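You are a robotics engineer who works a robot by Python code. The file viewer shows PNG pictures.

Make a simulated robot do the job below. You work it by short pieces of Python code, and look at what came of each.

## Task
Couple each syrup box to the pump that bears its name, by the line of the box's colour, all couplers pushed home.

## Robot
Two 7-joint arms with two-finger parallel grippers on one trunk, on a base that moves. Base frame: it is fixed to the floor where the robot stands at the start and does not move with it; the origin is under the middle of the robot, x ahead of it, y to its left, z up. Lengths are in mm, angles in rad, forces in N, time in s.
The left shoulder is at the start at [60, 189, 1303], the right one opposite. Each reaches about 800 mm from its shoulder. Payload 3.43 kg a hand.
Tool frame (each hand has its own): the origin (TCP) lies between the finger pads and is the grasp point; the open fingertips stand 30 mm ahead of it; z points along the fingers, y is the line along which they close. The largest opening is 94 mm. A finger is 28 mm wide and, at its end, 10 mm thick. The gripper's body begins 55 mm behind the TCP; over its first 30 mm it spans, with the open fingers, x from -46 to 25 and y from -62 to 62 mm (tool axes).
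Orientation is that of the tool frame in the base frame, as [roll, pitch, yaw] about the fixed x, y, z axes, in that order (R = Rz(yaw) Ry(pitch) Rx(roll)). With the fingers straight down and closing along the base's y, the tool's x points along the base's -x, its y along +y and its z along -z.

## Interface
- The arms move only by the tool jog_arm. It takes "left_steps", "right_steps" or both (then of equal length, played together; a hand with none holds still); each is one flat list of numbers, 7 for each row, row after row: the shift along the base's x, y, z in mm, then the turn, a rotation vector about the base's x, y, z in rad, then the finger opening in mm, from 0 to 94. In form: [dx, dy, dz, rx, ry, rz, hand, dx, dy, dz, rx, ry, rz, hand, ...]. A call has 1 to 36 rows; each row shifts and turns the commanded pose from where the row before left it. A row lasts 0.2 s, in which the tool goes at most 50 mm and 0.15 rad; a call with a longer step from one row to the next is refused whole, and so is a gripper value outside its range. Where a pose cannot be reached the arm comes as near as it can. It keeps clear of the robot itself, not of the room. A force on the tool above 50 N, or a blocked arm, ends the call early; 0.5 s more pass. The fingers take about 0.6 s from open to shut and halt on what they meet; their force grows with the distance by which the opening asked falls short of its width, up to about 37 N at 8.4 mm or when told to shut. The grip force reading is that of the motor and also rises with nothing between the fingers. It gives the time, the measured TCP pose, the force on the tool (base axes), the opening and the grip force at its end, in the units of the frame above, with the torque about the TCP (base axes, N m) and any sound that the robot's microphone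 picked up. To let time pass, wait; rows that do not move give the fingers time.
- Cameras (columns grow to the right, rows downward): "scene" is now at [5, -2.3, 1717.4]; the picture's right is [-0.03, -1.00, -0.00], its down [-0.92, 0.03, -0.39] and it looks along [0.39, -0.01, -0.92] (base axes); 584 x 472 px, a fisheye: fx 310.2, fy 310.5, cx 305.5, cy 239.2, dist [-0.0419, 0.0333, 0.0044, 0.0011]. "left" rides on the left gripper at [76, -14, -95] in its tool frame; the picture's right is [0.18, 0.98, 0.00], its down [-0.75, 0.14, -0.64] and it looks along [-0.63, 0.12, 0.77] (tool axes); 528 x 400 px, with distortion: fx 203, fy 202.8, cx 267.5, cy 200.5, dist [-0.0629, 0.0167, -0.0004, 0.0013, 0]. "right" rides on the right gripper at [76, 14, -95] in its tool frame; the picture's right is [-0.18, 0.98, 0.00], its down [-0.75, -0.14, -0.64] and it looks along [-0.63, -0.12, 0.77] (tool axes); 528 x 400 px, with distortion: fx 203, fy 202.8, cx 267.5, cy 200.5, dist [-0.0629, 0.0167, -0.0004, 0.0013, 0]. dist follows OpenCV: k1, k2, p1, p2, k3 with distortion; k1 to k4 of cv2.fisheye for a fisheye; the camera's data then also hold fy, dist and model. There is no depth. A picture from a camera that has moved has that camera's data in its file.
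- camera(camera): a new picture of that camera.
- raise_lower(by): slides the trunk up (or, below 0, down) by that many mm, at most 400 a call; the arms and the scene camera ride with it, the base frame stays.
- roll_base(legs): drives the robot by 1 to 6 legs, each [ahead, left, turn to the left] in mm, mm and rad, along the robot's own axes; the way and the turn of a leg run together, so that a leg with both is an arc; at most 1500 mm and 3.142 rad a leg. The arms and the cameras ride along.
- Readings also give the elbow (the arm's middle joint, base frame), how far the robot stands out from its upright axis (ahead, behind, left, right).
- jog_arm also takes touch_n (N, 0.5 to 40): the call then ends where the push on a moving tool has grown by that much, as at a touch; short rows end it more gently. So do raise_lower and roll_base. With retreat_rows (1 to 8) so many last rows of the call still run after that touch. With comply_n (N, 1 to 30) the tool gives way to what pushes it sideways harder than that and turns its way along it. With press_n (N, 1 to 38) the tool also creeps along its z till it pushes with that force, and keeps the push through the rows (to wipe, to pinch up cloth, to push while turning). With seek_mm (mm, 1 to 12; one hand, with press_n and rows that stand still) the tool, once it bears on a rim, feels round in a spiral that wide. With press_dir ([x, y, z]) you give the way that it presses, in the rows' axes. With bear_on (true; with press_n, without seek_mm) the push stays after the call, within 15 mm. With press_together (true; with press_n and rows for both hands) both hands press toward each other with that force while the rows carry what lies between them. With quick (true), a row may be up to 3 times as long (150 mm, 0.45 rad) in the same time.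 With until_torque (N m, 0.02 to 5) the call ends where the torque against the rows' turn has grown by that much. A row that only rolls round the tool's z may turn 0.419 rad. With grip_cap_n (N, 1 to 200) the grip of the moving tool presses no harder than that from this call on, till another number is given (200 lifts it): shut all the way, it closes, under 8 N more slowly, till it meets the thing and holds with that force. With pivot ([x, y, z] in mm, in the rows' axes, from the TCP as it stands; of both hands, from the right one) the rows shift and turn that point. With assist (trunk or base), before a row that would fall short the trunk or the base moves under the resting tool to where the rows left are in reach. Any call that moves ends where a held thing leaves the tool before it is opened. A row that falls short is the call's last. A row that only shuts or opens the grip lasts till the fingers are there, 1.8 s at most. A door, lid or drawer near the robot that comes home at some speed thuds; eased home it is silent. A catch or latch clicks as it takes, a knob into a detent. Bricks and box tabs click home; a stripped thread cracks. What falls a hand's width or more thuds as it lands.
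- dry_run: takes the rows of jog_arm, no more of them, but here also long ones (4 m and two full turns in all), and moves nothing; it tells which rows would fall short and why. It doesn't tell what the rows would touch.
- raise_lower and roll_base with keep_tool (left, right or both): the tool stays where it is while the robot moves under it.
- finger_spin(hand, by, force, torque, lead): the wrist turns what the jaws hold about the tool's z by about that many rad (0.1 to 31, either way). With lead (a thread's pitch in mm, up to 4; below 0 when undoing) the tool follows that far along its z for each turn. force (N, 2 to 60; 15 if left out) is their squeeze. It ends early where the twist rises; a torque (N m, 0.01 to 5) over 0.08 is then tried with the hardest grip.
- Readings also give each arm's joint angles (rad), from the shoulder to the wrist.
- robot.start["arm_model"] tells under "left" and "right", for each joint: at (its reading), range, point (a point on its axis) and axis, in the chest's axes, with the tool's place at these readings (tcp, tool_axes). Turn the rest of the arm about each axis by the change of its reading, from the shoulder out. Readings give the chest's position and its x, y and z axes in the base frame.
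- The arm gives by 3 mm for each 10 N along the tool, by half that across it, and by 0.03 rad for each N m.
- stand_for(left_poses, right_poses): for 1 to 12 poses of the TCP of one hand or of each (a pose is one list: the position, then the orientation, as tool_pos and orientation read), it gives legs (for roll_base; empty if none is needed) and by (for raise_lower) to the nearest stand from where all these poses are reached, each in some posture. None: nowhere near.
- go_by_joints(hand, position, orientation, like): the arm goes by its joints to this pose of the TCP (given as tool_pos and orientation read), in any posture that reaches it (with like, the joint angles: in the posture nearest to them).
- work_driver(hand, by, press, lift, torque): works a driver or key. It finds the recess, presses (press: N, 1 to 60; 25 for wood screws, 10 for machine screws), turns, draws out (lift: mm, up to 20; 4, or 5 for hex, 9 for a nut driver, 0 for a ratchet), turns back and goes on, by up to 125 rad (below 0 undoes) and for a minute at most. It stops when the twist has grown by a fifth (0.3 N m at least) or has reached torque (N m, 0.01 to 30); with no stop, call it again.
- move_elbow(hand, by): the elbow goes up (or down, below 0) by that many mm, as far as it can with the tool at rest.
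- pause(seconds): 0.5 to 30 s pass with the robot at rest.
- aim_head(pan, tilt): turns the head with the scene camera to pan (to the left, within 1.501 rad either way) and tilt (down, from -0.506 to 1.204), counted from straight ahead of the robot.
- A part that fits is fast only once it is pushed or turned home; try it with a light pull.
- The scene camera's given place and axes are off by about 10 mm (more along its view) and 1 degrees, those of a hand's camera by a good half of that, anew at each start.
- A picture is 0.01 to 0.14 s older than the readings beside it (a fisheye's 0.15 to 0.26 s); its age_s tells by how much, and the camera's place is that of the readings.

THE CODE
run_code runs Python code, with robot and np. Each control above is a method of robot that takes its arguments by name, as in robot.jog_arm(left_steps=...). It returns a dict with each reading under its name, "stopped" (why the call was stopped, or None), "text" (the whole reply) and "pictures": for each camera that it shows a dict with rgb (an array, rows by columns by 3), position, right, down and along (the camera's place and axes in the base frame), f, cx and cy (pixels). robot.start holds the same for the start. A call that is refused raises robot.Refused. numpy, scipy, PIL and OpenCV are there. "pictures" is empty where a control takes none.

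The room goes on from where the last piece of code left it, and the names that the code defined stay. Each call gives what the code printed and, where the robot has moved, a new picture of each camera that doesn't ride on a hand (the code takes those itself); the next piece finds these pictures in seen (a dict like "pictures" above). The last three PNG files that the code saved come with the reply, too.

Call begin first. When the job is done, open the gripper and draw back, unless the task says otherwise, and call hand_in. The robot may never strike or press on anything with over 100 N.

Request:
begin()

```text
The code runs in /workdir/runs/start0.
time: 0.0
left_tool_pos: [341.1, 78.0, 1209.5]
left_orientation: [3.141, 0.0, -3.14]
left_ft_force: [-0.5, -0.4, -0.7]
left_torque: [0.03, -0.02, -0.03]
left_opening: 93.8
left_grip_force: 0.0
left_joint angles: [-0.377, 0.091, 0.253, 2.096, 0.0, 0.703, 0.377]
left_elbow: [153.4, 153.5, 1601.2]
right_tool_pos: [298.4, -183.3, 1259.3]
right_orientation: [3.14, -0.002, 3.142]
right_ft_force: [-0.2, 0.7, -0.2]
right_torque: [0.0, 0.02, 0.0]
right_opening: 94.1
right_grip_force: 0.1
right_joint angles: [-0.028, -0.15, 0.162, 2.286, 0.0, 0.843, 0.028]
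right_elbow: [72.6, -186.0, 1616.9]
trunk travel left (down, up): [-875.0, 115.0]
robot x, y, heading: [2.4, 2.2, 0.0]
stands out: [394.0, 230.0, 274.0, 256.0]
chest position: [0.7, -0.3, 1303.3]
chest axes: [[1.0, 0.0, -0.0007], [0.0, 1.0, 0.0003], [0.0007, -0.0003, 1.0]]
head pan, tilt: [-0.03, 1.171]
at 0 s; pictures: scene
```

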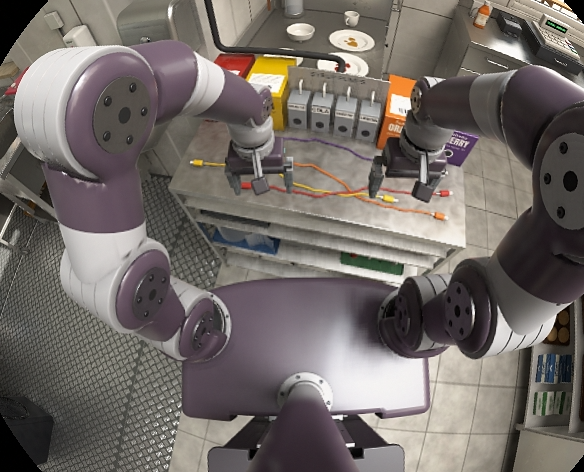

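```python
from PIL import Image
import cv2, json
print(robot.start.keys())
print({k:v for k,v in robot.start['pictures']['scene'].items() if k!='rgb'})
print(robot.start['arm_model'])
def save(p,name,s=2,crop=None):
    im=Image.fromarray(p['rgb'])
    if crop: im=im.crop(crop)
    im=im.resize((int(im.width*s),int(im.height*s)),Image.LANCZOS); im.save(name)
r=robot.camera(camera='left'); pl=r['pictures']['left']; print(r['text'])
r=robot.camera(camera='right'); pr=r['pictures']['right']
print({k:v for k,v in pl.items() if k!='rgb'})
save(robot.start['pictures']['scene'],'s.png',3.5,(150,20,500,280))
save(pl,'l.png');save(pr,'r.png')
```

```text
dict_keys(['stopped', 'text', 'time', 'left_tool_pos', 'left_orientation', 'left_ft_force', 'left_torque', 'left_opening', 'left_grip_force', 'left_joint angles', 'left_elbow', 'right_tool_pos', 'right_orientation', 'right_ft_force', 'right_torque', 'right_opening', 'right_grip_force', 'right_joint angles', 'right_elbow', 'trunk travel left (down, up)', 'robot x, y, heading', 'stands out', 'chest position', 'chest axes', 'head pan, tilt', 'pictures', 'arm_model'])
{'position': array([   5. ,   -2.3, 1717.4]), 'right': array([-2.930e-02, -9.996e-01, -2.000e-04]), 'down': array([-0.9211,  0.0271, -0.3884]), 'along': array([ 0.3883, -0.0112, -0.9215]), 'f': 310.2, 'cx': 305.5, 'cy': 239.2, 'fy': 310.5, 'dist': array([-0.0419,  0.0333,  0.0044,  0.0011]), 'model': 'fisheye', 'age_s': 0.256}
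{'left': {'at': [-0.37647, 0.09023, 0.25307, 2.09562, 0.0, 0.70284, 0.37647], 'range': [[-2.25147, 2.25147], [-0.31416, 2.70526], [-0.45379, 1.65806], [0.03491, 2.56563], [-2.86234, 2.86234], [-2.00713, 0.95993], [-3.00197, 3.00197]], 'point': [[59.2, 189.1, -99.6], [59.2, 189.2, 0.4], [72.3, 184.0, 158.5], [152.3, 152.3, 296.4], [229.0, 122.0, 252.8], [339.6, 78.3, 112.6], [339.7, 78.3, 42.6]], 'axis': [[-0.0007, 0.0003, 1.0], [0.3676, 0.93, 0.0], [0.3676, 0.93, 0.0], [0.3676, 0.93, 0.0], [-0.6016, 0.2378, 0.7626], [0.3676, 0.93, 0.0], [-0.0005, 0.0002, 1.0]], 'slides': [False, False, False, False, False, False, False], 'tcp': [339.7, 78.3, -92.4], 'tool_axes': [[-1.0, 0.0001, -0.0005], [0.0001, 1.0, -0.0002], [0.0005, -0.0002, -1.0]]}, 'right': {'at': [-0.02775, -0.14957, 0.16197, 2.28673, 0.0, 0.84264, 0.02775], 'range': [[-2.25147, 2.25147], [-0.31416, 2.70526], [-0.45379, 1.65806], [0.03491, 2.56563], [-2.86234, 2.86234], [-2.00713, 0.95993], [-3.00197, 3.00197]], 'point': [[59.2, -188.5, -99.5], [59.2, -188.5, 0.5], [35.4, -189.1, 157.5], [71.9, -188.0, 315.8], [159.6, -185.6, 284.2], [296.9, -181.9, 161.8], [296.9, -181.9, 91.8]], 'axis': [[0.0007, -0.0003, -1.0], [-0.0277, 0.9996, -0.0003], [-0.0277, 0.9996, -0.0003], [-0.0277, 0.9996, -0.0003], [0.7466, 0.0205, -0.665], [-0.0277, 0.9996, -0.0003], [0.0007, -0.0003, -1.0]], 'slides': [False, False, False, False, False, False, False], 'tcp': [297.0, -181.9, -43.2], 'tool_axes': [[-1.0, 0.0, -0.0007], [0.0, 1.0, -0.0003], [0.0007, -0.0003, -1.0]]}}
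taken
{'position': array([ 265.3,   63.5, 1303.9]), 'right': array([-0.1835,  0.983 , -0.0013]), 'down': array([0.7543, 0.1417, 0.6411]), 'along': array([ 0.6304,  0.1166, -0.7674]), 'f': 203.0, 'cx': 267.5, 'cy': 200.5, 'fy': 202.8, 'dist': array([-0.0629,  0.0167, -0.0004,  0.0013,  0.    ]), 'model': 'radial', 'age_s': 0.052}
at 0 s; pictures: s.png, l.png, r.png
```

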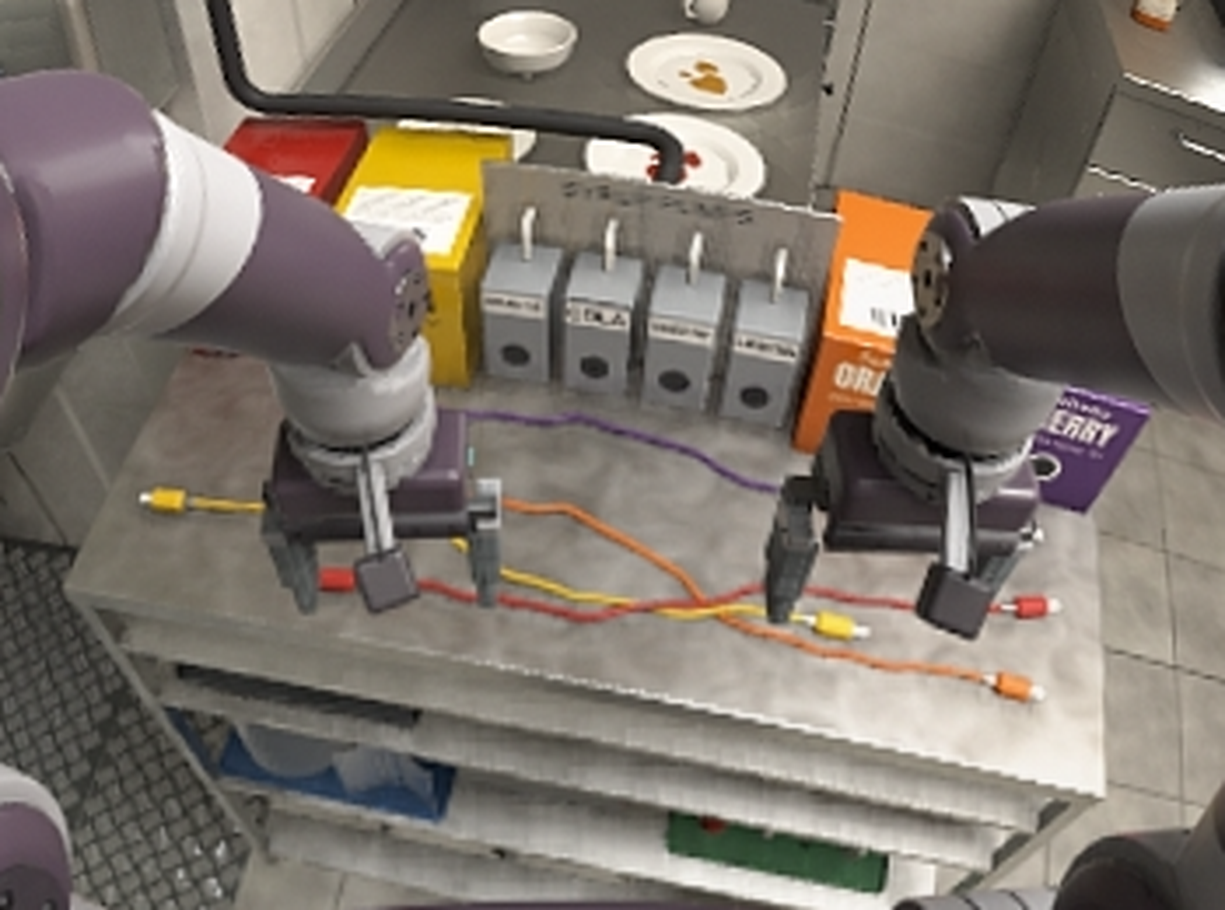

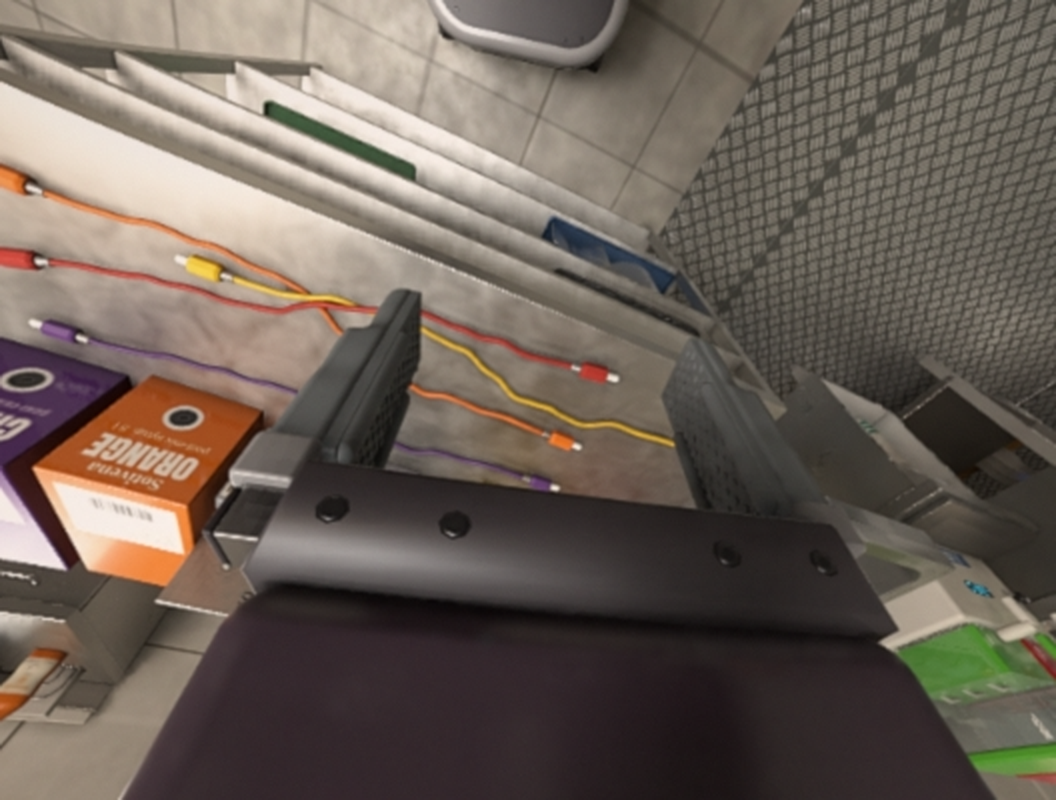

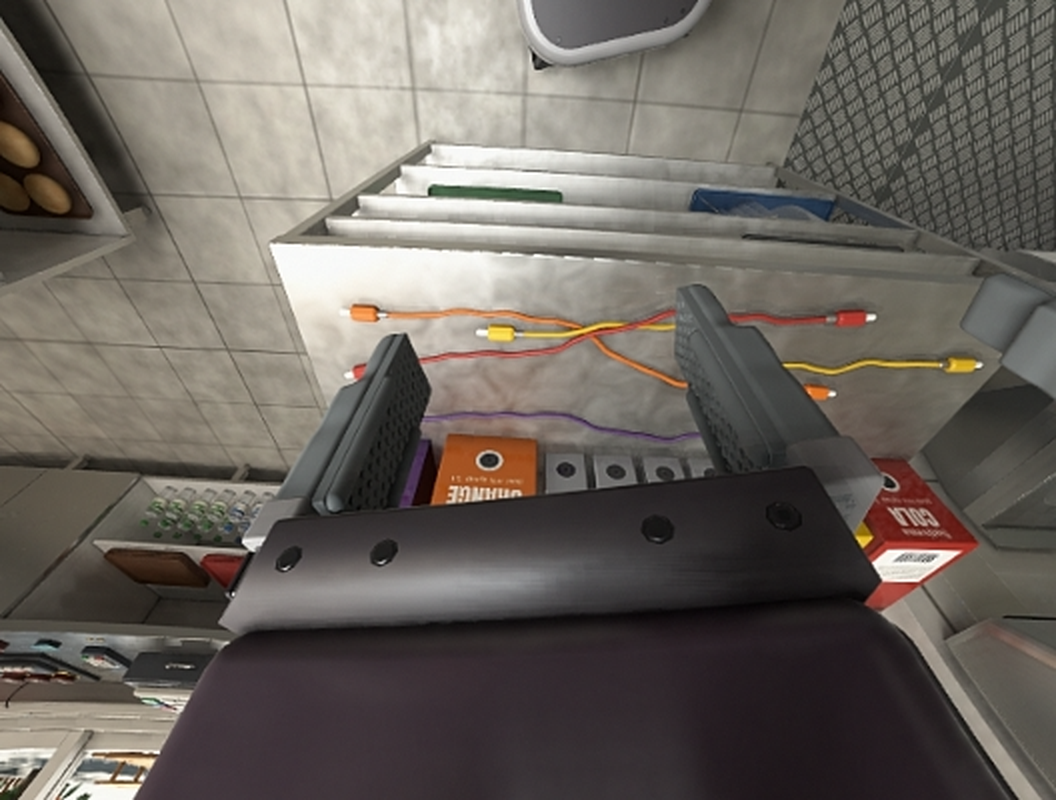

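```python
from scipy.spatial.transform import Rotation as Rot
np.set_printoptions(precision=2,suppress=True,linewidth=150)
def K(p): return np.array([[p['f'],0,p['cx']],[0,p.get('fy',p['f']),p['cy']],[0,0,1.]])
def Rc(p):
    M=np.array([p['right'],p['down'],p['along']],float).T
    u,s,vt=np.linalg.svd(M); return u@vt
def ray(p,uv):
    a=np.array(uv,float).reshape(1,1,2)
    if p['model']=='fisheye': n=cv2.fisheye.undistortPoints(a,K(p),np.array(p['dist'],float))
    else: n=cv2.undistortPointsIter(a,K(p),np.array(p['dist'],float),None,None,(3,100,1e-9))
    d=Rc(p)@np.array([n[0,0,0],n[0,0,1],1.]); return np.array(p['position'],float),d/np.linalg.norm(d)
def proj(p,X):
    X=np.atleast_2d(np.array(X,float)); c=(X-p['position'])@Rc(p)
    if p['model']=='fisheye': u,_=cv2.fisheye.projectPoints(c.reshape(-1,1,3),np.zeros(3),np.zeros(3),K(p),np.array(p['dist'],float))
    else: u,_=cv2.projectPoints(c.reshape(-1,1,3),np.zeros(3),np.zeros(3),K(p),np.array(p['dist'],float))
    return u.reshape(-1,2).squeeze()
def tri(*obs):
    A=np.zeros((3,3));b=np.zeros(3);rs=[]
    for p,uv in obs:
        o,d=ray(p,uv);P=np.eye(3)-np.outer(d,d);A+=P;b+=P@o;rs.append((o,P))
    X=np.linalg.solve(A,b); return X,np.array([np.linalg.norm(P@(X-o)) for o,P in rs])
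def onz(p,uv,z):
    o,d=ray(p,uv); return o+d*(z-o[2])/d[2]
ps=robot.start['pictures']['scene']
S=lambda x,y:(150+x/3.5-.35,20+y/3.5-.35)
H=lambda x,y:(x/2-.25,y/2-.25)
print('yellowR',tri((ps,S(835,626)),(pl,H(203,268)),(pr,H(500,333))))
print('redL',tri((ps,S(338,579)),(pl,H(593,373)),(pr,H(851,319))))
print('orangeR',tri((ps,S(1013,686)),(pl,H(10,180)),(pr,H(364,313))))
print('yellowL',tri((ps,S(168,500)),(pr,H(960,366))))
print('orange sock',tri((pl,H(183,417)),(pr,H(490,460))))
print('pump4',tri((ps,S(754,396)),(pr,H(565,469))))
print('corner',tri((ps,S(1103,797)),(pr,H(271,243))))
```

```text
yellowR (array([ 491.08, -272.78,  878.46]), array([9.56, 2.98, 7.91]))
redL (array([525.26, 172.14, 919.76]), array([6.62, 7.34, 3.09]))
orangeR (array([ 438.25, -455.06,  856.34]), array([7.91, 2.45, 9.13]))
yellowL (array([625.68, 341.58, 923.19]), array([2.93, 2.93]))
orange sock (array([ 679.9 , -324.57,  929.11]), array([2.84, 2.84]))
pump4 (array([ 697.67, -215.43,  954.96]), array([8.11, 8.11]))
corner (array([ 331.74, -551.37,  821.04]), array([7.75, 7.75]))
at 0 s; pictures: none, as the robot has not moved
```

```python
state={}
def upd(r):
    for k,v in r.items():
        if k not in('pictures','text'): state[k]=v
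    return r
upd(robot.start)
def pose(h): return np.array(state[h+'_tool_pos'],float),Rot.from_euler('xyz',state[h+'_orientation'])
cmd={h:list(pose(h)) for h in('left','right')}
grip={'left':94,'right':94}
R0=Rot.from_matrix(np.diag([-1.,1,-1]))
def ori(yaw,tilt,roll=0):
    # yaw: heading (deg) of the tool's -x side; tilt: fingers lean that way
    return Rot.from_euler('z',yaw,degrees=True)*Rot.from_euler('x',roll,degrees=True)*Rot.from_euler('y',-tilt,degrees=True)*R0
def nrows(h,p,R,step,astep):
    p0,Ra=pose(h)
    return max(1,int(np.ceil(max(np.linalg.norm(np.array(p)-p0)/step,(R*Ra.inv()).magnitude()/astep))))
def rows(h,p,R,n,g):
    p0,Ra=pose(h)
    d=(np.array(p,float)-p0)/n; w=(R*Ra.inv()).as_rotvec()/n
    return [float(x) for x in list(d)+list(w)+[g]]*n
def brief(r,hs=('left','right')):
    s='t=%.1f stopped=%s'%(r['time'],r['stopped'])
    for h in hs:
        s+='\n %s pos %s F %s T %s open %.1f grip %.1f'%(h,r[h+'_tool_pos'],r[h+'_ft_force'],r[h+'_torque'],r[h+'_opening'],r[h+'_grip_force'])
    print(s)
def move(left=None,right=None,step=40,astep=.12,quiet=False,dry=False,**kw):
    T={h:t for h,t in(('left',left),('right',right)) if t is not None}
    T={h:(t[0] if t[0] is not None else pose(h)[0],t[1] if t[1] is not None else pose(h)[1],t[2] if len(t)>2 else grip[h]) for h,t in T.items()}
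    n=max(nrows(h,t[0],t[1],step,astep) for h,t in T.items())
    a={h+'_steps':rows(h,t[0],t[1],n,t[2]) for h,t in T.items()}
    if dry:
        r=robot.dry_run(**a); print(r['text']); return r
    for h,t in T.items(): grip[h]=t[2]
    r=upd(robot.jog_arm(**a,**kw))
    if not quiet or r['stopped']:
        brief(r,T.keys())
        for h,t in T.items(): print('  err',h,pose(h)[0]-t[0],np.degrees((pose(h)[1]*t[1].inv()).as_rotvec()),'q',r[h+'_joint angles'])
    return r
shots=[]
def shot(c):
    r=robot.camera(camera=c); p=r['pictures'][c]; p['cam']=c
    if c!='scene': p['tool']=pose(c)
    p['id']=len(shots); shots.append(p); return p
print(ori(0,30).as_matrix())
move(left=([380,300,1200],ori(-10,25)),right=([330,-400,1200],ori(-10,25)),dry=True)
```

```text
[[-0.87  0.    0.5 ]
 [ 0.    1.    0.  ]
 [-0.5   0.   -0.87]]
every row is in reach
at 0 s; pictures: scene
```

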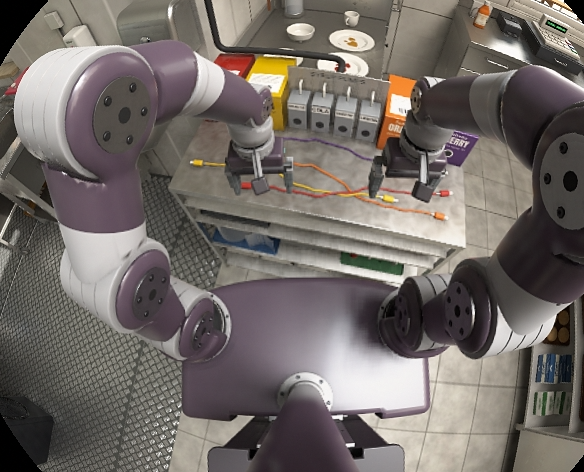

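```python
move(left=([380,330,1180],ori(-10,25)),right=([330,-400,1180],ori(-10,25)))
a=shot('left');b=shot('right');c=shot('scene')
save(c,'s.png',3.5,(150,20,500,280));save(a,'l.png');save(b,'r.png')
```

```text
t=2.5 stopped=None
 left pos [379.6, 333.3, 1181.4] F [0.4, -0.2, -0.4] T [0.01, 0.01, 0.04] open 93.8 grip 0.0
 right pos [329.2, -398.7, 1180.5] F [-0.1, -0.2, 0.9] T [0.01, -0.03, 0.0] open 94.1 grip 0.1
  err left [-0.4  3.3  1.4] [0.2  0.04 0.03] q [0.592, -0.119, 0.737, 1.925, 0.843, 0.398, -1.52]
  err right [-0.8  1.3  0.5] [-0.44  0.1  -0.27] q [0.812, -0.133, 0.7, 2.019, 0.923, 0.312, -1.489]
at 2 s; pictures: scene, s.png, l.png, r.png
```

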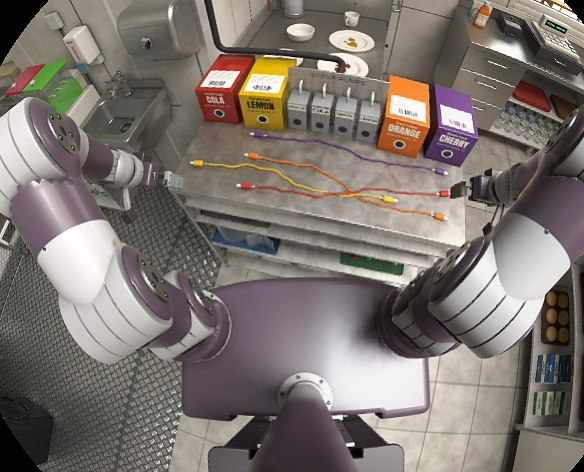

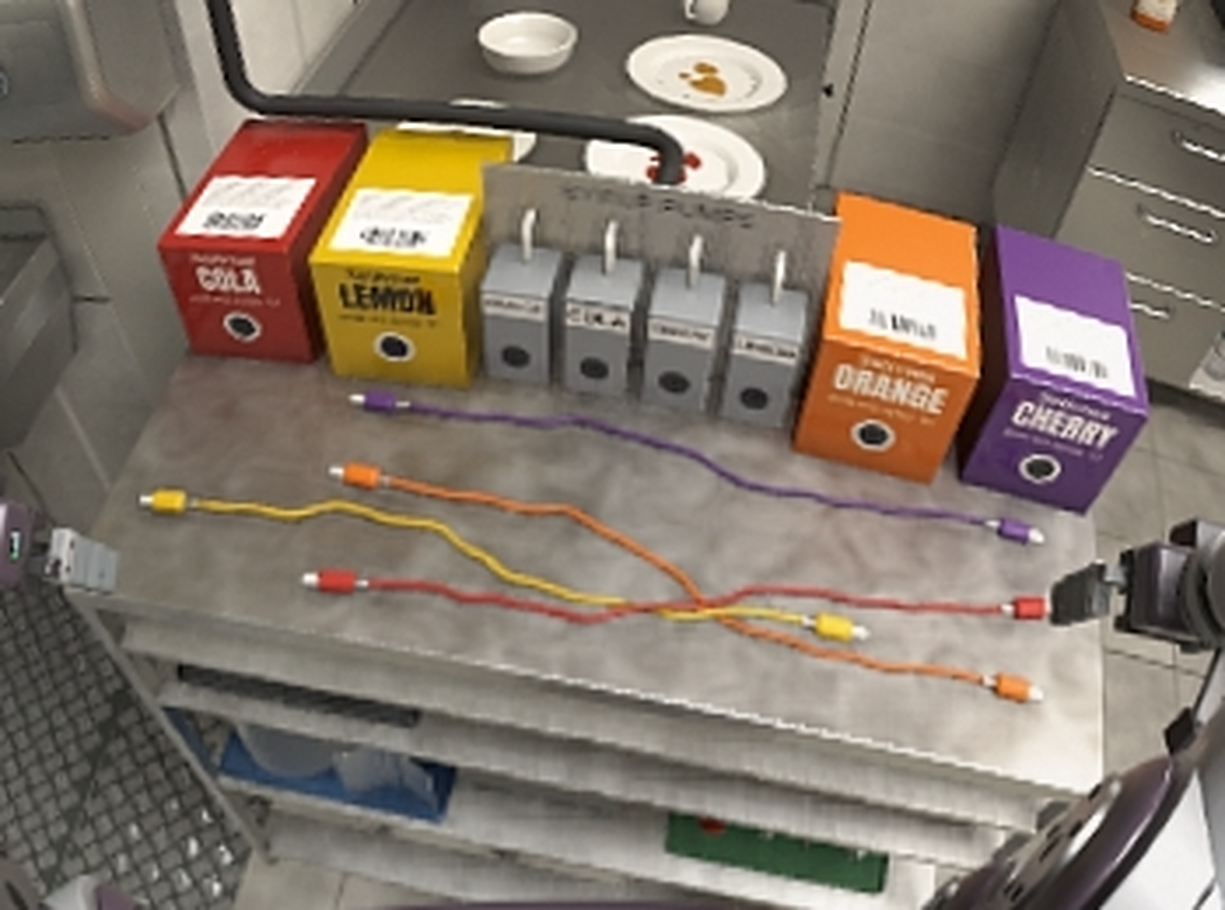

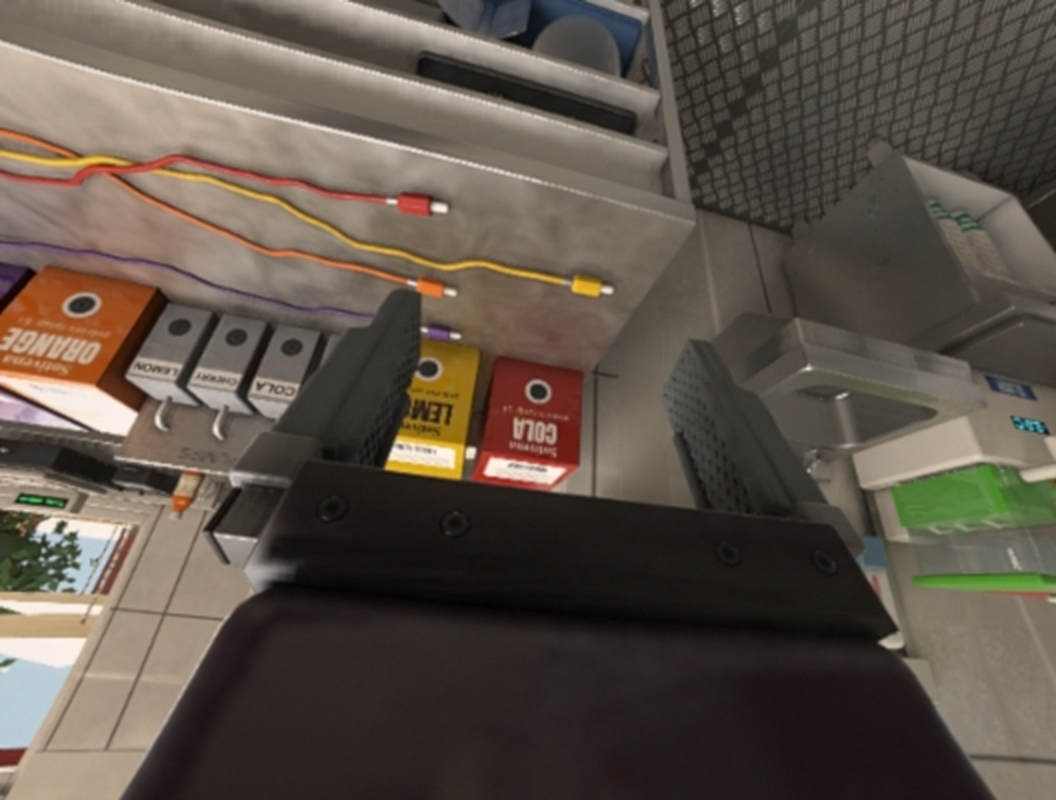

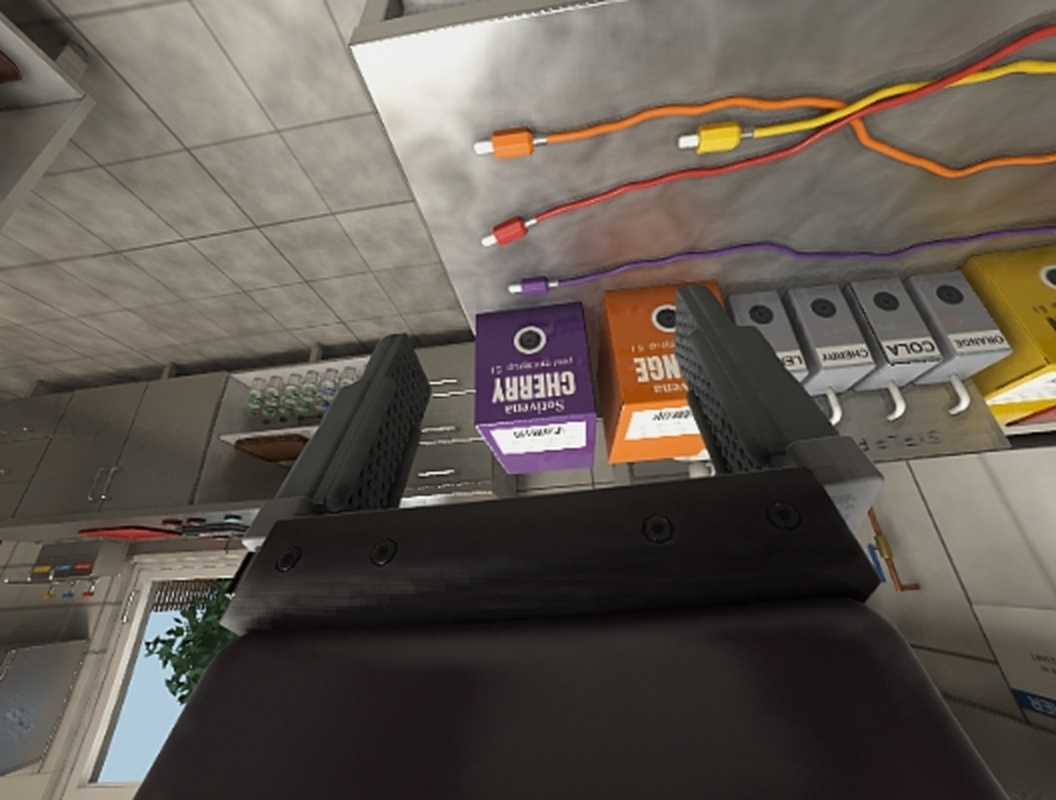

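```python
print('yellowL',tri((c,S(168,500)),(a,H(586,287)),(pr,H(960,366))))
print('redL',tri((c,S(338,579)),(a,H(414,204)),(pl,H(593,373)),(pr,H(851,319))))
print('orangeL',tri((c,S(361,475)),(a,H(429,287)),(pl,H(561,442))))
print('yellowR',tri((c,S(835,626)),(b,H(718,138)),(pl,H(203,268)),(pr,H(500,333))))
print('orangeR',tri((c,S(1013,686)),(b,H(513,143)),(pr,H(364,313))))
print('purpleR',tri((c,S(1016,529)),(b,H(536,286)),(pl,H(62,331))))
print('cola box',tri((c,S(241,325)),(a,H(538,391))))
print('lemon box',tri((c,S(394,346)),(a,H(428,369))))
print('p2',tri((c,S(593,367)),(a,H(291,346)),(b,H(886,301))))
print('p3',tri((c,S(675,381)),(a,H(238,337)),(b,H(823,308))))
print('p4',tri((c,S(754,396)),(a,H(179,327)),(b,H(761,314))))
print('orange box',tri((c,S(873,434)),(a,H(82,305)),(b,H(668,318))))
print('cherry box',tri((c,S(1040,467)),(b,H(529,339)),(pl,H(27,380))))
print('cornerR',tri((c,S(1103,797)),(b,H(350,44))))
print('cornerL',tri((c,S(66,585)),(a,H(695,206))))
```

```text
yellowL (array([646.98, 363.74, 899.66]), array([10.66,  6.45,  5.25]))
redL (array([542.06, 183.52, 895.96]), array([12.09,  4.46,  3.37,  5.88]))
orangeL (array([674.33, 168.93, 888.15]), array([9.35, 1.46, 8.1 ]))
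yellowR (array([ 484.03, -266.54,  891.56]), array([11.94,  3.03,  5.98,  5.01]))
orangeR (array([ 415.88, -429.44,  902.67]), array([9.62, 0.61, 9.03]))
purpleR (array([ 608.81, -485.15,  882.67]), array([14.25,  8.63,  6.2 ]))
cola box (array([880.59, 309.63, 920.02]), array([6.61, 6.61]))
lemon box (array([827.09, 134.53, 920.11]), array([5.48, 5.48]))
p2 (array([762.91, -60.15, 934.25]), array([11.26,  5.86,  7.59]))
p3 (array([ 748.05, -138.73,  931.48]), array([13.04,  7.21,  8.46]))
p4 (array([ 728.18, -217.16,  931.78]), array([11.66,  5.91,  8.41]))
orange box (array([ 688.21, -333.93,  928.64]), array([11.46,  5.95,  8.07]))
cherry box (array([ 660.82, -515.6 ,  923.33]), array([11.59,  7.65,  4.37]))
cornerR (array([ 302.1 , -495.23,  924.59]), array([3.7, 3.7]))
cornerL (array([633.73, 511.09, 773.54]), array([7.41, 7.41]))
at 2 s; pictures: none, as the robot has not moved
```

```python
print('base front corners',onz(pr,H(550,66),150),onz(pr,H(680,42),150),onz(pl,H(570,66),150))
print('rack leg R',onz(pr,H(432,143),0),onz(pl,H(312,66),0))
print(state['stands out'])
U=np.array([np.cos(np.radians(-15)),np.sin(np.radians(-15)),0]);V=np.array([-U[1],U[0],0])
for p,uv in((b,H(350,44)),(b,H(600,3)),(a,H(695,206)),(a,H(300,110)),(a,H(0,42)),(c,S(1103,797)),(c,S(66,585))):
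    X=onz(p,uv,880);print(X,X@U,X@V)
```

```text
base front corners [ 215.63 -131.53  150.  ] [224.55 166.8  150.  ] [236.4  134.21 150.  ]
rack leg R [ 325.4  -489.98    0.  ] [ 344.87 -505.06    0.  ]
[414.0, 230.0, 400.0, 462.0]
[ 317.21 -512.25  880.  ] 438.9813859775787 -412.69516214041573
[ 360.77 -341.24  880.  ] 436.80116763691694 -236.23909571556513
[543.11 467.32 880.  ] 403.65170678333413 591.9665066409752
[462.06 105.04 880.  ] 419.12698642272926 221.04515183975622
[ 420.19 -115.13  880.  ] 435.67117066469785 -2.448513670125793
[ 315.24 -524.57  880.  ] 440.2664384457355 -425.1019606016254
[570.26 458.09 880.  ] 432.26684807900926 590.0701642572554
at 2 s; pictures: none, as the robot has not moved
```

```python
r=upd(robot.roll_base(legs=[[0,0,-0.26],[90,85,0]]));print(r['text'])
```

```text
time: 5.2
left_tool_pos: [561.6, 286.7, 1180.4]
left_orientation: [3.138, 0.433, 2.711]
left_ft_force: [-0.6, -0.2, 0.2]
left_torque: [0.01, -0.03, 0.03]
left_opening: 93.8
left_grip_force: 0.0
left_joint angles: [0.593, -0.117, 0.738, 1.923, 0.845, 0.398, -1.524]
left_elbow: [310.5, 263.2, 1573.4]
right_tool_pos: [327.4, -408.1, 1180.6]
right_orientation: [-3.139, 0.439, 2.711]
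right_ft_force: [0.2, 0.5, -0.6]
right_torque: [0.04, 0.01, 0.01]
right_opening: 94.1
right_grip_force: 0.1
right_joint angles: [0.813, -0.133, 0.702, 2.016, 0.927, 0.318, -1.492]
right_elbow: [165.6, -223.2, 1577.3]
trunk travel left (down, up): [-877.0, 113.0]
robot x, y, heading: [109.2, 62.9, -0.26]
stands out: [415.0, 238.0, 401.0, 462.0]
chest position: [109.9, 60.5, 1304.5]
chest axes: [[0.9674, -0.2532, -0.0009], [0.2532, 0.9674, -0.0003], [0.001, 0.0, 1.0]]
head pan, tilt: [-0.03, 1.171]
at 5 s; pictures: scene
```

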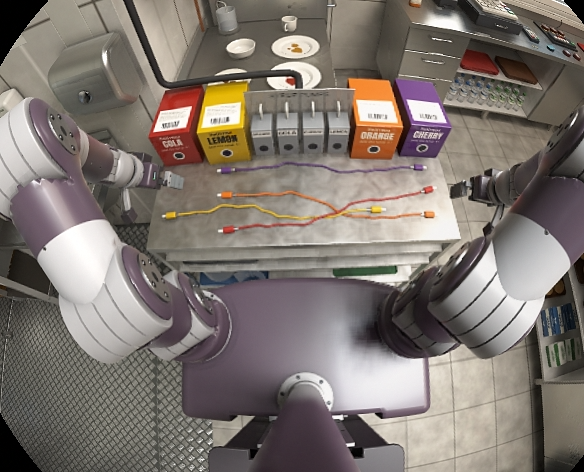

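```python
RW=Rot.from_euler('z',-15,degrees=True); OW=np.array([109.,63,0])
toW=lambda X:RW.inv().apply(np.array(X,float)-OW)
toB=lambda X:RW.apply(np.array(X,float))+OW
def pose(h): return toW(state[h+'_tool_pos']),RW.inv()*Rot.from_euler('xyz',state[h+'_orientation'])
def rows(h,p,R,n,g,frm=None):
    p0,Ra=frm or pose(h)
    d=RW.apply((np.array(p,float)-p0)/n); w=RW.apply((R*Ra.inv()).as_rotvec()/n)
    return [float(x) for x in list(d)+list(w)+[g]]*n
def force(h): return RW.inv().apply(state[h+'_ft_force'])
def brief(r,hs=('left','right')):
    s='t=%.1f stopped=%s'%(r['time'],r['stopped'])
    for h in hs:
        s+='\n %s pos %s F %s T %s open %.1f grip %.1f'%(h,pose(h)[0],force(h),RW.inv().apply(r[h+'_torque']),r[h+'_opening'],r[h+'_grip_force'])
    for k in r:
        if 'sound' in k or 'hear' in k: s+='\n  %s: %s'%(k,r[k])
    print(s)
shots=[]
def shot(c):
    r=robot.camera(camera=c); p=dict(r['pictures'][c]); p['cam']=c
    p['position']=toW(p['position'])
    for k in('right','down','along'): p[k]=RW.inv().apply(np.array(p[k],float))
    p['raw']=(p['position'].copy(),Rc(p))
    if c!='scene': p['tool']=pose(c); p['open']=state[c+'_opening']
    p['id']=len(shots); shots.append(p); return p
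r=upd(robot.raise_lower(by=-100));brief(r)
def bpose(p,R): return [float(x) for x in list(toB(p))+list((RW*R).as_euler('xyz'))]
for h,sg in(('left',1),('right',-1)):
    for nm,p,R in(('outer',[625,427*sg,955],ori(0,25)),('inner',[625,255*sg,955],ori(0,25)),('pump',[635,-40*sg,955],ori(0,25)),('pick',[420,420*sg,920],ori(90*sg,25)),('pick2',[560,230*sg,920],ori(90*sg,25)),('pick3',[380,220*sg,920],ori(90*sg,25))):
        print(h,nm,robot.stand_for(**{h+'_poses':[bpose(p,R)]})['text'].replace('\n',' | '))
```

```text
t=7.0 stopped=None
 left pos [ 377.52  332.44 1081.5 ] F [-0.93  0.37 -0.2 ] T [-0.01 -0.01  0.  ] open 93.8 grip 0.1
 right pos [ 331.38 -399.44 1080.7 ] F [ 0.55  0.66 -0.5 ] T [-0.02  0.01  0.  ] open 94.1 grip 0.1
left outer legs: [[75.0, 0.0, 0.0]] | by: 0.0
left inner legs: [[75.0, 0.0, 0.0]] | by: 0.0
left pump legs: [[75.0, 0.0, 0.0]] | by: 0.0
left pick legs: [] | by: 0.0
left pick2 legs: [[75.0, 0.0, 0.0]] | by: 0.0
left pick3 legs: [] | by: 0.0
right outer legs: [[75.0, 0.0, 0.0]] | by: 0.0
right inner legs: [[75.0, 0.0, 0.0]] | by: 0.0
right pump legs: [[75.0, 0.0, 0.0]] | by: 0.0
right pick legs: [] | by: 0.0
right pick2 legs: [[75.0, 0.0, 0.0]] | by: 0.0
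right pick3 legs: [] | by: 0.0
at 7 s; pictures: scene
```

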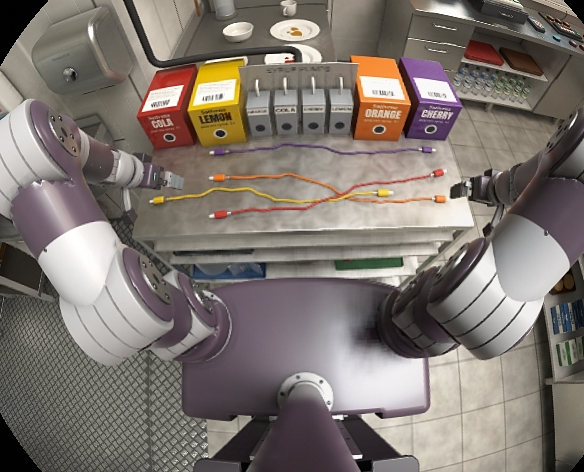

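```python
from scipy.optimize import least_squares
AM=robot.start['arm_model']
def fk(h,q,full=False,dz=0,du=0):
    m=AM[h]; R=np.eye(3); t=np.zeros(3); pts=[]
    for i in range(7):
        pt=np.array(m['point'][i]); pts.append(R@pt+t)
        ax=np.array(m['axis'][i]);ax=ax/np.linalg.norm(ax)
        Ri=Rot.from_rotvec(ax*(q[i]-m['at'][i])).as_matrix()
        t=R@(pt-Ri@pt)+t; R=R@Ri
    p=R@np.array(m['tcp'])+t; Rt=R@np.array(m['tool_axes']).T
    C=np.array(state['chest axes']).T; o=np.array(state['chest position'])
    f=lambda x:toW(C@x+o)+[du,0,dz]
    out=(f(p),RW.inv()*Rot.from_matrix(C@Rt))
    return out+([f(x) for x in pts],) if full else out
for h in('left','right'):
    p,R=fk(h,state[h+'_joint angles']);print(p,pose(h)[0],(R*pose(h)[1].inv()).magnitude())
def ik(h,p,R,q0=None,**kw):
    q0=np.array(q0 if q0 is not None else state[h+'_joint angles']);rg=np.array(AM[h]['range'])
    def f(q):
        a,b=fk(h,q,**kw);return np.r_[a-p,300*(b*R.inv()).as_rotvec(),1*(q-q0)]
    s=least_squares(f,np.clip(q0,rg[:,0]+.06,rg[:,1]-.06),bounds=(rg[:,0]+.05,rg[:,1]-.05))
    return s.x,np.linalg.norm(s.fun[:6])
for h,sg in(('left',1),):
    for nm,p,R in(('outer',[625,427*sg,955],ori(0,25)),('inner',[625,255*sg,955],ori(0,25)),('pump',[635,-40*sg,955],ori(0,25)),('pick',[420,420*sg,920],ori(90*sg,25)),('pick2',[560,230*sg,920],ori(90*sg,25)),('pick3',[380,220*sg,920],ori(90*sg,25))):
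        print(nm,ik(h,np.array(p),R));move(**{h:(p,R)},dry=True)
```

```text
[ 376.44  332.57 1082.62] [ 377.52  332.44 1081.5 ] 0.001723421200747453
[ 329.57 -398.13 1081.96] [ 331.38 -399.44 1080.7 ] 0.0019184052141575244
outer (array([ 0.46,  1.1 ,  0.25,  0.9 ,  0.38,  0.53, -0.76]), np.float64(0.02481940093976161))
every row is in reach
inner (array([ 0.13,  0.88,  0.39,  1.18,  0.22,  0.28, -0.34]), np.float64(0.033068808432996234))
every row is in reach
pump (array([-0.44,  1.15,  0.16,  0.94,  2.78, -0.53, -2.43]), np.float64(0.040756624843290186))
every row is in reach
pick (array([ 0.38,  0.67,  0.6 ,  1.5 ,  1.99, -0.44, -0.88]), np.float64(0.013336914067327902))
every row is in reach
pick2 (array([-0.09,  1.05,  0.32,  1.06,  2.55, -0.85, -1.06]), np.float64(0.02403739536634146))
every row is in reach
pick3 (array([-0.17,  0.48,  0.79,  1.66,  2.12, -0.51, -0.44]), np.float64(0.011800933808882062))
every row is in reach
at 7 s; pictures: scene
```

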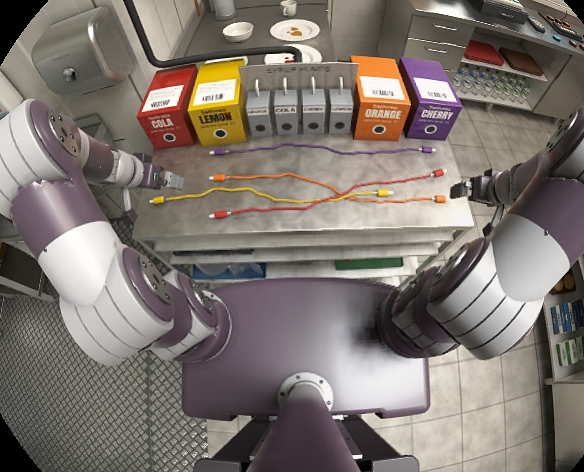

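```python
r=upd(robot.roll_base(legs=[[40,0,0]]));brief(r)
def sheet(ps,name,s=1,cols=3,rot=True):
    ims=[Image.fromarray(p['rgb']) for p in ps]
    if rot: ims=[i.rotate(180) for i in ims]
    w,h=int(ims[0].width*s),int(ims[0].height*s)
    M=Image.new('RGB',(w*cols,h*((len(ims)+cols-1)//cols)))
    for k,i in enumerate(ims): M.paste(i.resize((w,h),Image.LANCZOS),(k%cols*w,k//cols*h))
    M.save(name)
cal={'left':[],'right':[]}
plan=[([480,400,1050],0,25),([540,300,1020],20,20),([520,230,1030],-20,30),([480,250,1080],50,20),([480,300,1020],90,20),([440,200,1100],0,10)]
for p,yw,tl in plan:
    pr_=[p[0],-p[1],p[2]]
    move(left=(p,ori(yw,tl)),right=(pr_,ori(-yw,tl)))
    robot.pause(seconds=0.5); upd(robot.pause(seconds=0.5))
    for h in cal: cal[h].append(shot(h))
sheet(cal['left'],'l.png');sheet(cal['right'],'r.png')
```

```text
t=8.3 stopped=None
 left pos [ 421.6   332.55 1080.6 ] F [ 0.66 -0.13 -0.6 ] T [ 0.05  0.03 -0.01] open 93.8 grip 0.0
 right pos [ 373.14 -398.81 1080.7 ] F [ 0.07  0.12 -0.4 ] T [0.   0.02 0.02] open 94.1 grip 0.0
t=10.1 stopped=None
 left pos [ 477.46  400.32 1049.1 ] F [ 0.38  0.52 -0.4 ] T [ 0.    0.06 -0.02] open 93.8 grip 0.1
 right pos [ 482.83 -401.72 1048.8 ] F [-0.32  0.02 -0.1 ] T [-0.02  0.    0.02] open 94.1 grip 0.0
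  err left [-2.54  0.32 -0.9 ] [-0.08 -0.32 -0.37] q [0.63, 0.195, 0.696, 1.635, 0.815, 0.36, -1.377]
  err right [ 2.83 -1.72 -1.2 ] [-0.08  0.19  0.03] q [0.628, 0.237, 0.627, 1.681, 0.826, 0.34, -1.375]
t=13.2 stopped=None
 left pos [ 538.38  295.82 1022.2 ] F [0.91 0.86 0.1 ] T [0.02 0.01 0.01] open 93.8 grip 0.0
 right pos [ 533.3  -296.47 1022.  ] F [0.41 0.42 0.5 ] T [0.03 0.02 0.02] open 94.1 grip 0.1
  err left [-1.62 -4.18  2.2 ] [0.33 0.13 0.32] q [0.218, 0.569, 0.188, 1.874, -0.307, 0.171, 0.426]
  err right [-6.7   3.53  2.  ] [ 0.03 -0.31  0.01] q [0.227, 0.59, 0.105, 1.967, -0.326, 0.134, 0.445]
t=16.1 stopped=None
 left pos [ 519.27  230.76 1031.  ] F [-0.19 -0.46  0.5 ] T [-0.02  0.01  0.  ] open 93.8 grip 0.0
 right pos [ 522.82 -231.47 1031.  ] F [ 0.47 -0.6  -1.5 ] T [-0.01 -0.04  0.04] open 94.1 grip 0.0
  err left [-0.73  0.76  1.  ] [-0.13  0.02 -0.12] q [0.236, 0.024, 0.862, 1.646, 1.066, 0.326, -1.569]
  err right [ 2.82 -1.47  1.  ] [-0.02  0.15  0.15] q [0.237, 0.003, 0.902, 1.611, 1.023, 0.328, -1.517]
t=20.8 stopped=None
 left pos [ 480.83  252.14 1080.5 ] F [-0.95  0.06  0.2 ] T [0.01 0.02 0.01] open 93.8 grip 0.0
 right pos [ 479.23 -249.98 1078.6 ] F [-0.07 -0.12  0.2 ] T [0.   0.02 0.01] open 94.1 grip 0.1
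  err left [0.83 2.14 0.5 ] [-0.19  0.05 -0.28] q [0.03, 0.48, -0.241, 2.262, 2.546, -0.469, -1.798]
  err right [-0.77  0.02 -1.4 ] [-0.02  0.03  0.1 ] q [0.021, 0.408, -0.099, 2.203, 2.534, -0.471, -1.761]
t=23.6 stopped=None
 left pos [ 479.46  300.12 1017.8 ] F [-0.53 -0.35  0.6 ] T [0.02 0.04 0.03] open 93.8 grip 0.1
 right pos [ 481.15 -299.27 1021.1 ] F [-0.01  0.41 -0.2 ] T [-0.01  0.02  0.  ] open 94.1 grip 0.0
  err left [-0.54  0.12 -2.2 ] [0.34 0.03 0.45] q [0.105, 0.731, -0.197, 2.087, 2.468, -0.586, -1.096]
  err right [1.15 0.73 1.1 ] [-0.05  0.09 -0.15] q [0.106, 0.682, -0.122, 2.053, 2.491, -0.595, -1.112]
t=27.2 stopped=None
 left pos [ 450.81  226.6  1077.3 ] F [-0.28 -0.49  0.1 ] T [-0.01  0.02  0.  ] open 93.8 grip 0.0
 right pos [ 450.85 -227.15 1076.  ] F [-0.49 -0.86  0.  ] T [0.02 0.01 0.03] open 94.1 grip 0.0
  err left [ 10.81  26.6  -22.7 ] [ 2.35 -1.89 24.34] q [0.044, 0.415, -0.195, 2.328, 2.869, -0.415, -2.527]
  err right [ 10.85 -27.15 -24.  ] [ -2.26  -2.33 -24.05] q [0.047, 0.386, -0.143, 2.318, 2.861, -0.398, -2.515]
at 28 s; pictures: scene, l.png, r.png
```

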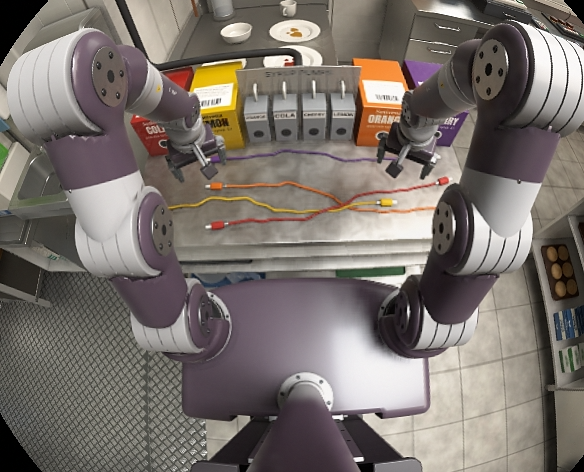

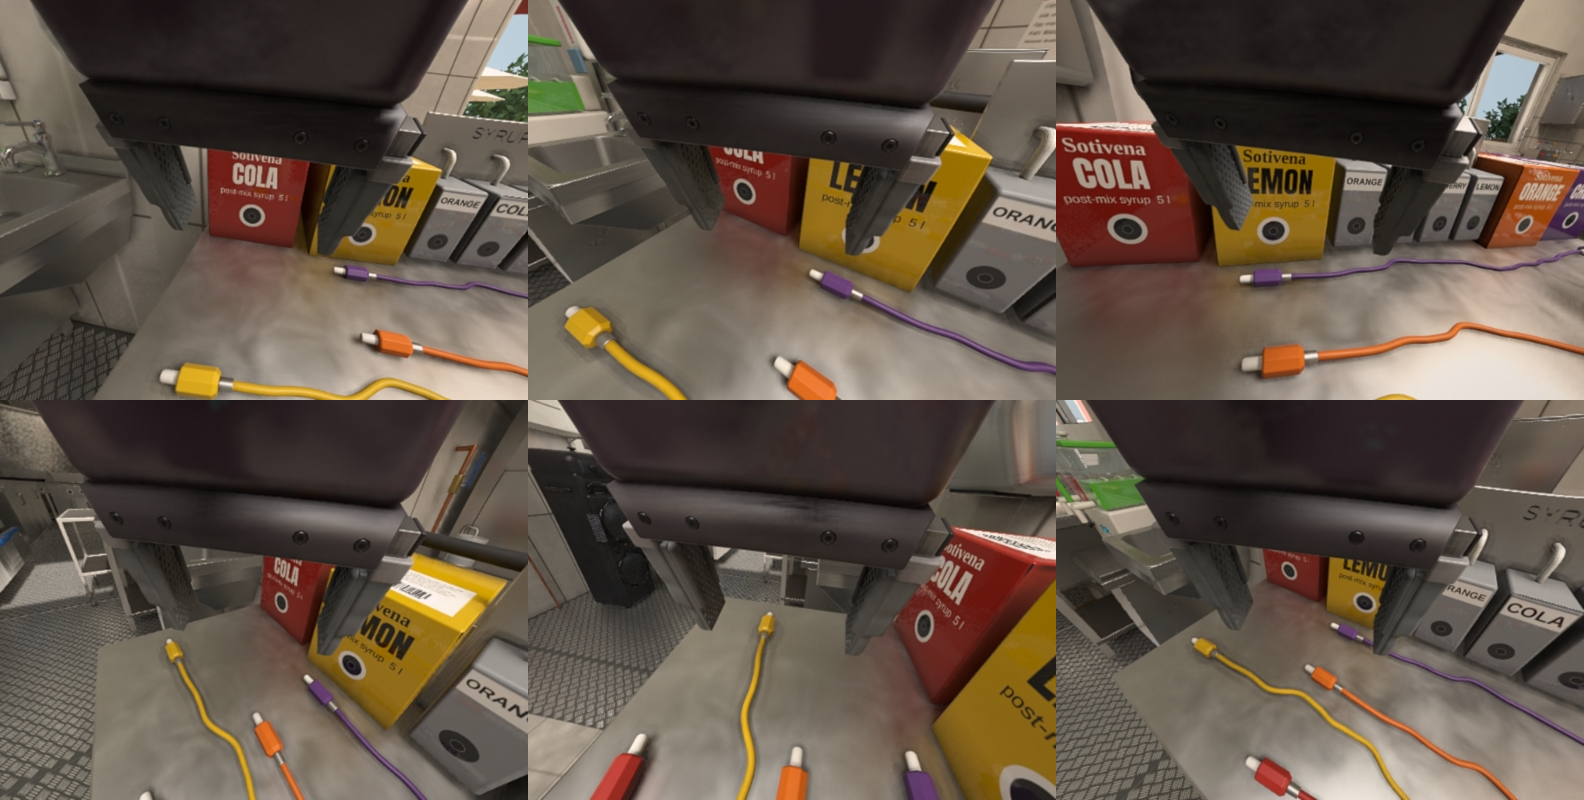

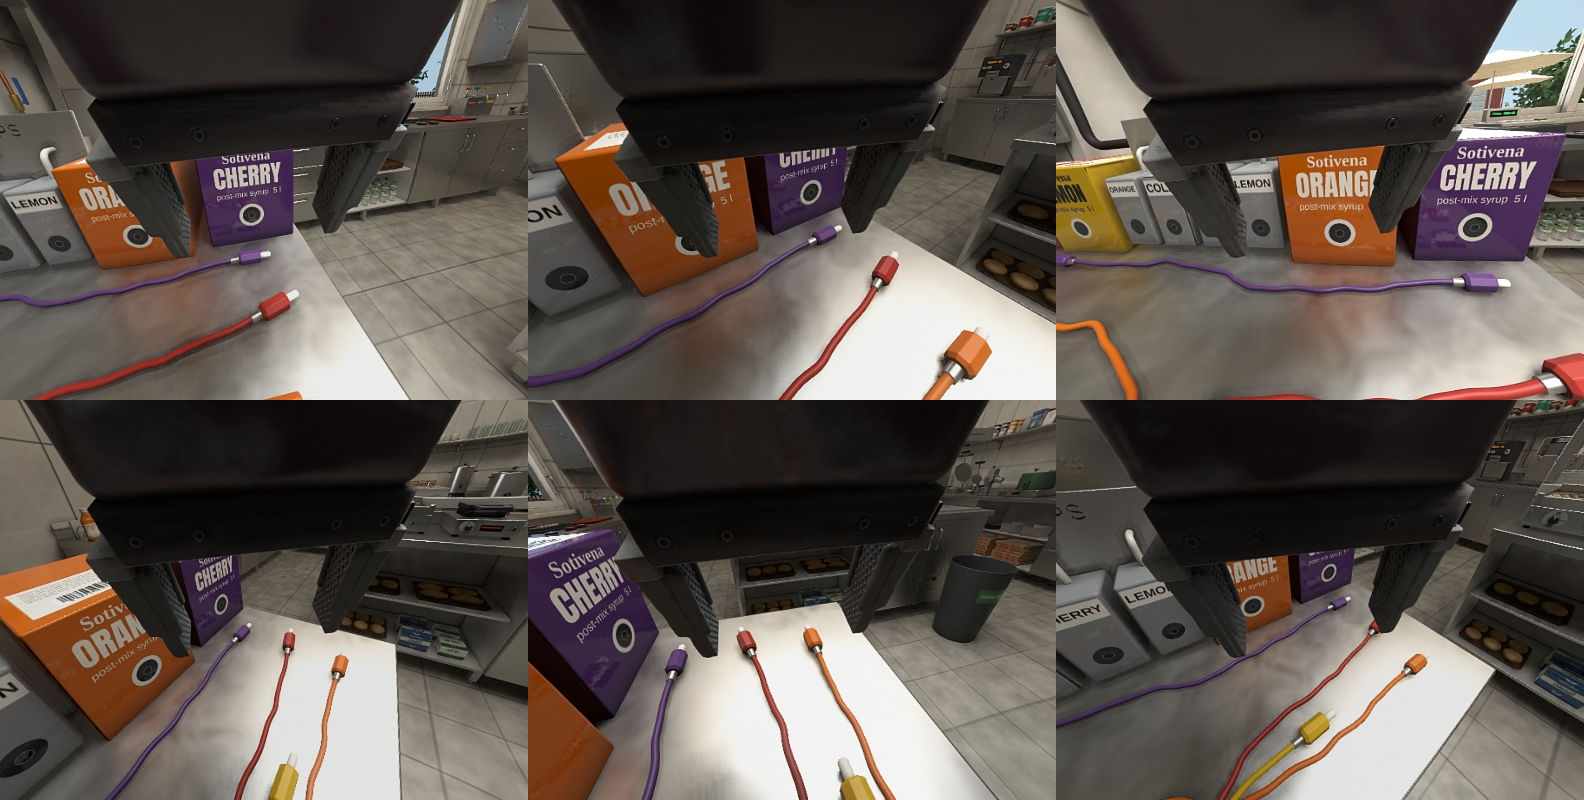

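```python
def goj(h,p,R,like):
    q,e=ik(h,np.array(p,float),R,like); print('ik',q,e)
    b=bpose(p,R)
    r=upd(robot.go_by_joints(hand=h,position=b[:3],orientation=b[3:],like=[float(x) for x in q]));brief(r,[h]);print(r[h+'_joint angles']);return r
move(left=([430,280,1150],ori(30,10)),right=([430,-280,1150],ori(-30,10)))
goj('left',[450,280,1150],ori(0,10),[.2,.2,.5,1.8,0,.5,-.2])
goj('right',[450,-280,1150],ori(0,10),[.2,.2,.5,1.8,0,.5,-.2])
```

```text
t=28.8 stopped=None
 left pos [ 448.57  229.93 1079.8 ] F [ 0.39  0.1  -0.1 ] T [ 0.01 -0.05  0.  ] open 93.8 grip 0.2
 right pos [ 449.69 -228.6  1079.  ] F [-0.21  0.77 -0.1 ] T [ 0.02 -0.   -0.02] open 94.1 grip 0.0
  err left [ 18.57 -50.07 -70.2 ] [ 2.74 -1.21 -5.6 ] q [0.051, 0.408, -0.197, 2.33, 2.876, -0.422, -2.539]
  err right [ 19.69  51.4  -71.  ] [-2.66 -1.7   6.08] q [0.052, 0.379, -0.145, 2.321, 2.866, -0.403, -2.529]
ik [ 0.28  0.    0.37  1.83  0.07  0.77 -0.33] 0.0021642733975040904
t=32.2 stopped=None
 left pos [ 448.83  279.59 1150.6 ] F [-0.86 -0.65 -0.1 ] T [-0.01 -0.   -0.01] open 93.8 grip 0.1
[0.281, 0.435, -0.48, 2.297, 0.075, 0.721, -0.337]
ik [ 0.29 -0.01  0.38  1.85  0.07  0.76 -0.33] 0.0021350522168944656
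t=35.7 stopped=None
 right pos [ 449.71 -280.05 1147.1 ] F [-0.83  0.4  -0.6 ] T [-0.05 -0.1  -0.01] open 94.1 grip 0.0
[0.283, 0.101, 0.141, 1.976, 0.065, 0.757, -0.323]
at 36 s; pictures: scene
```

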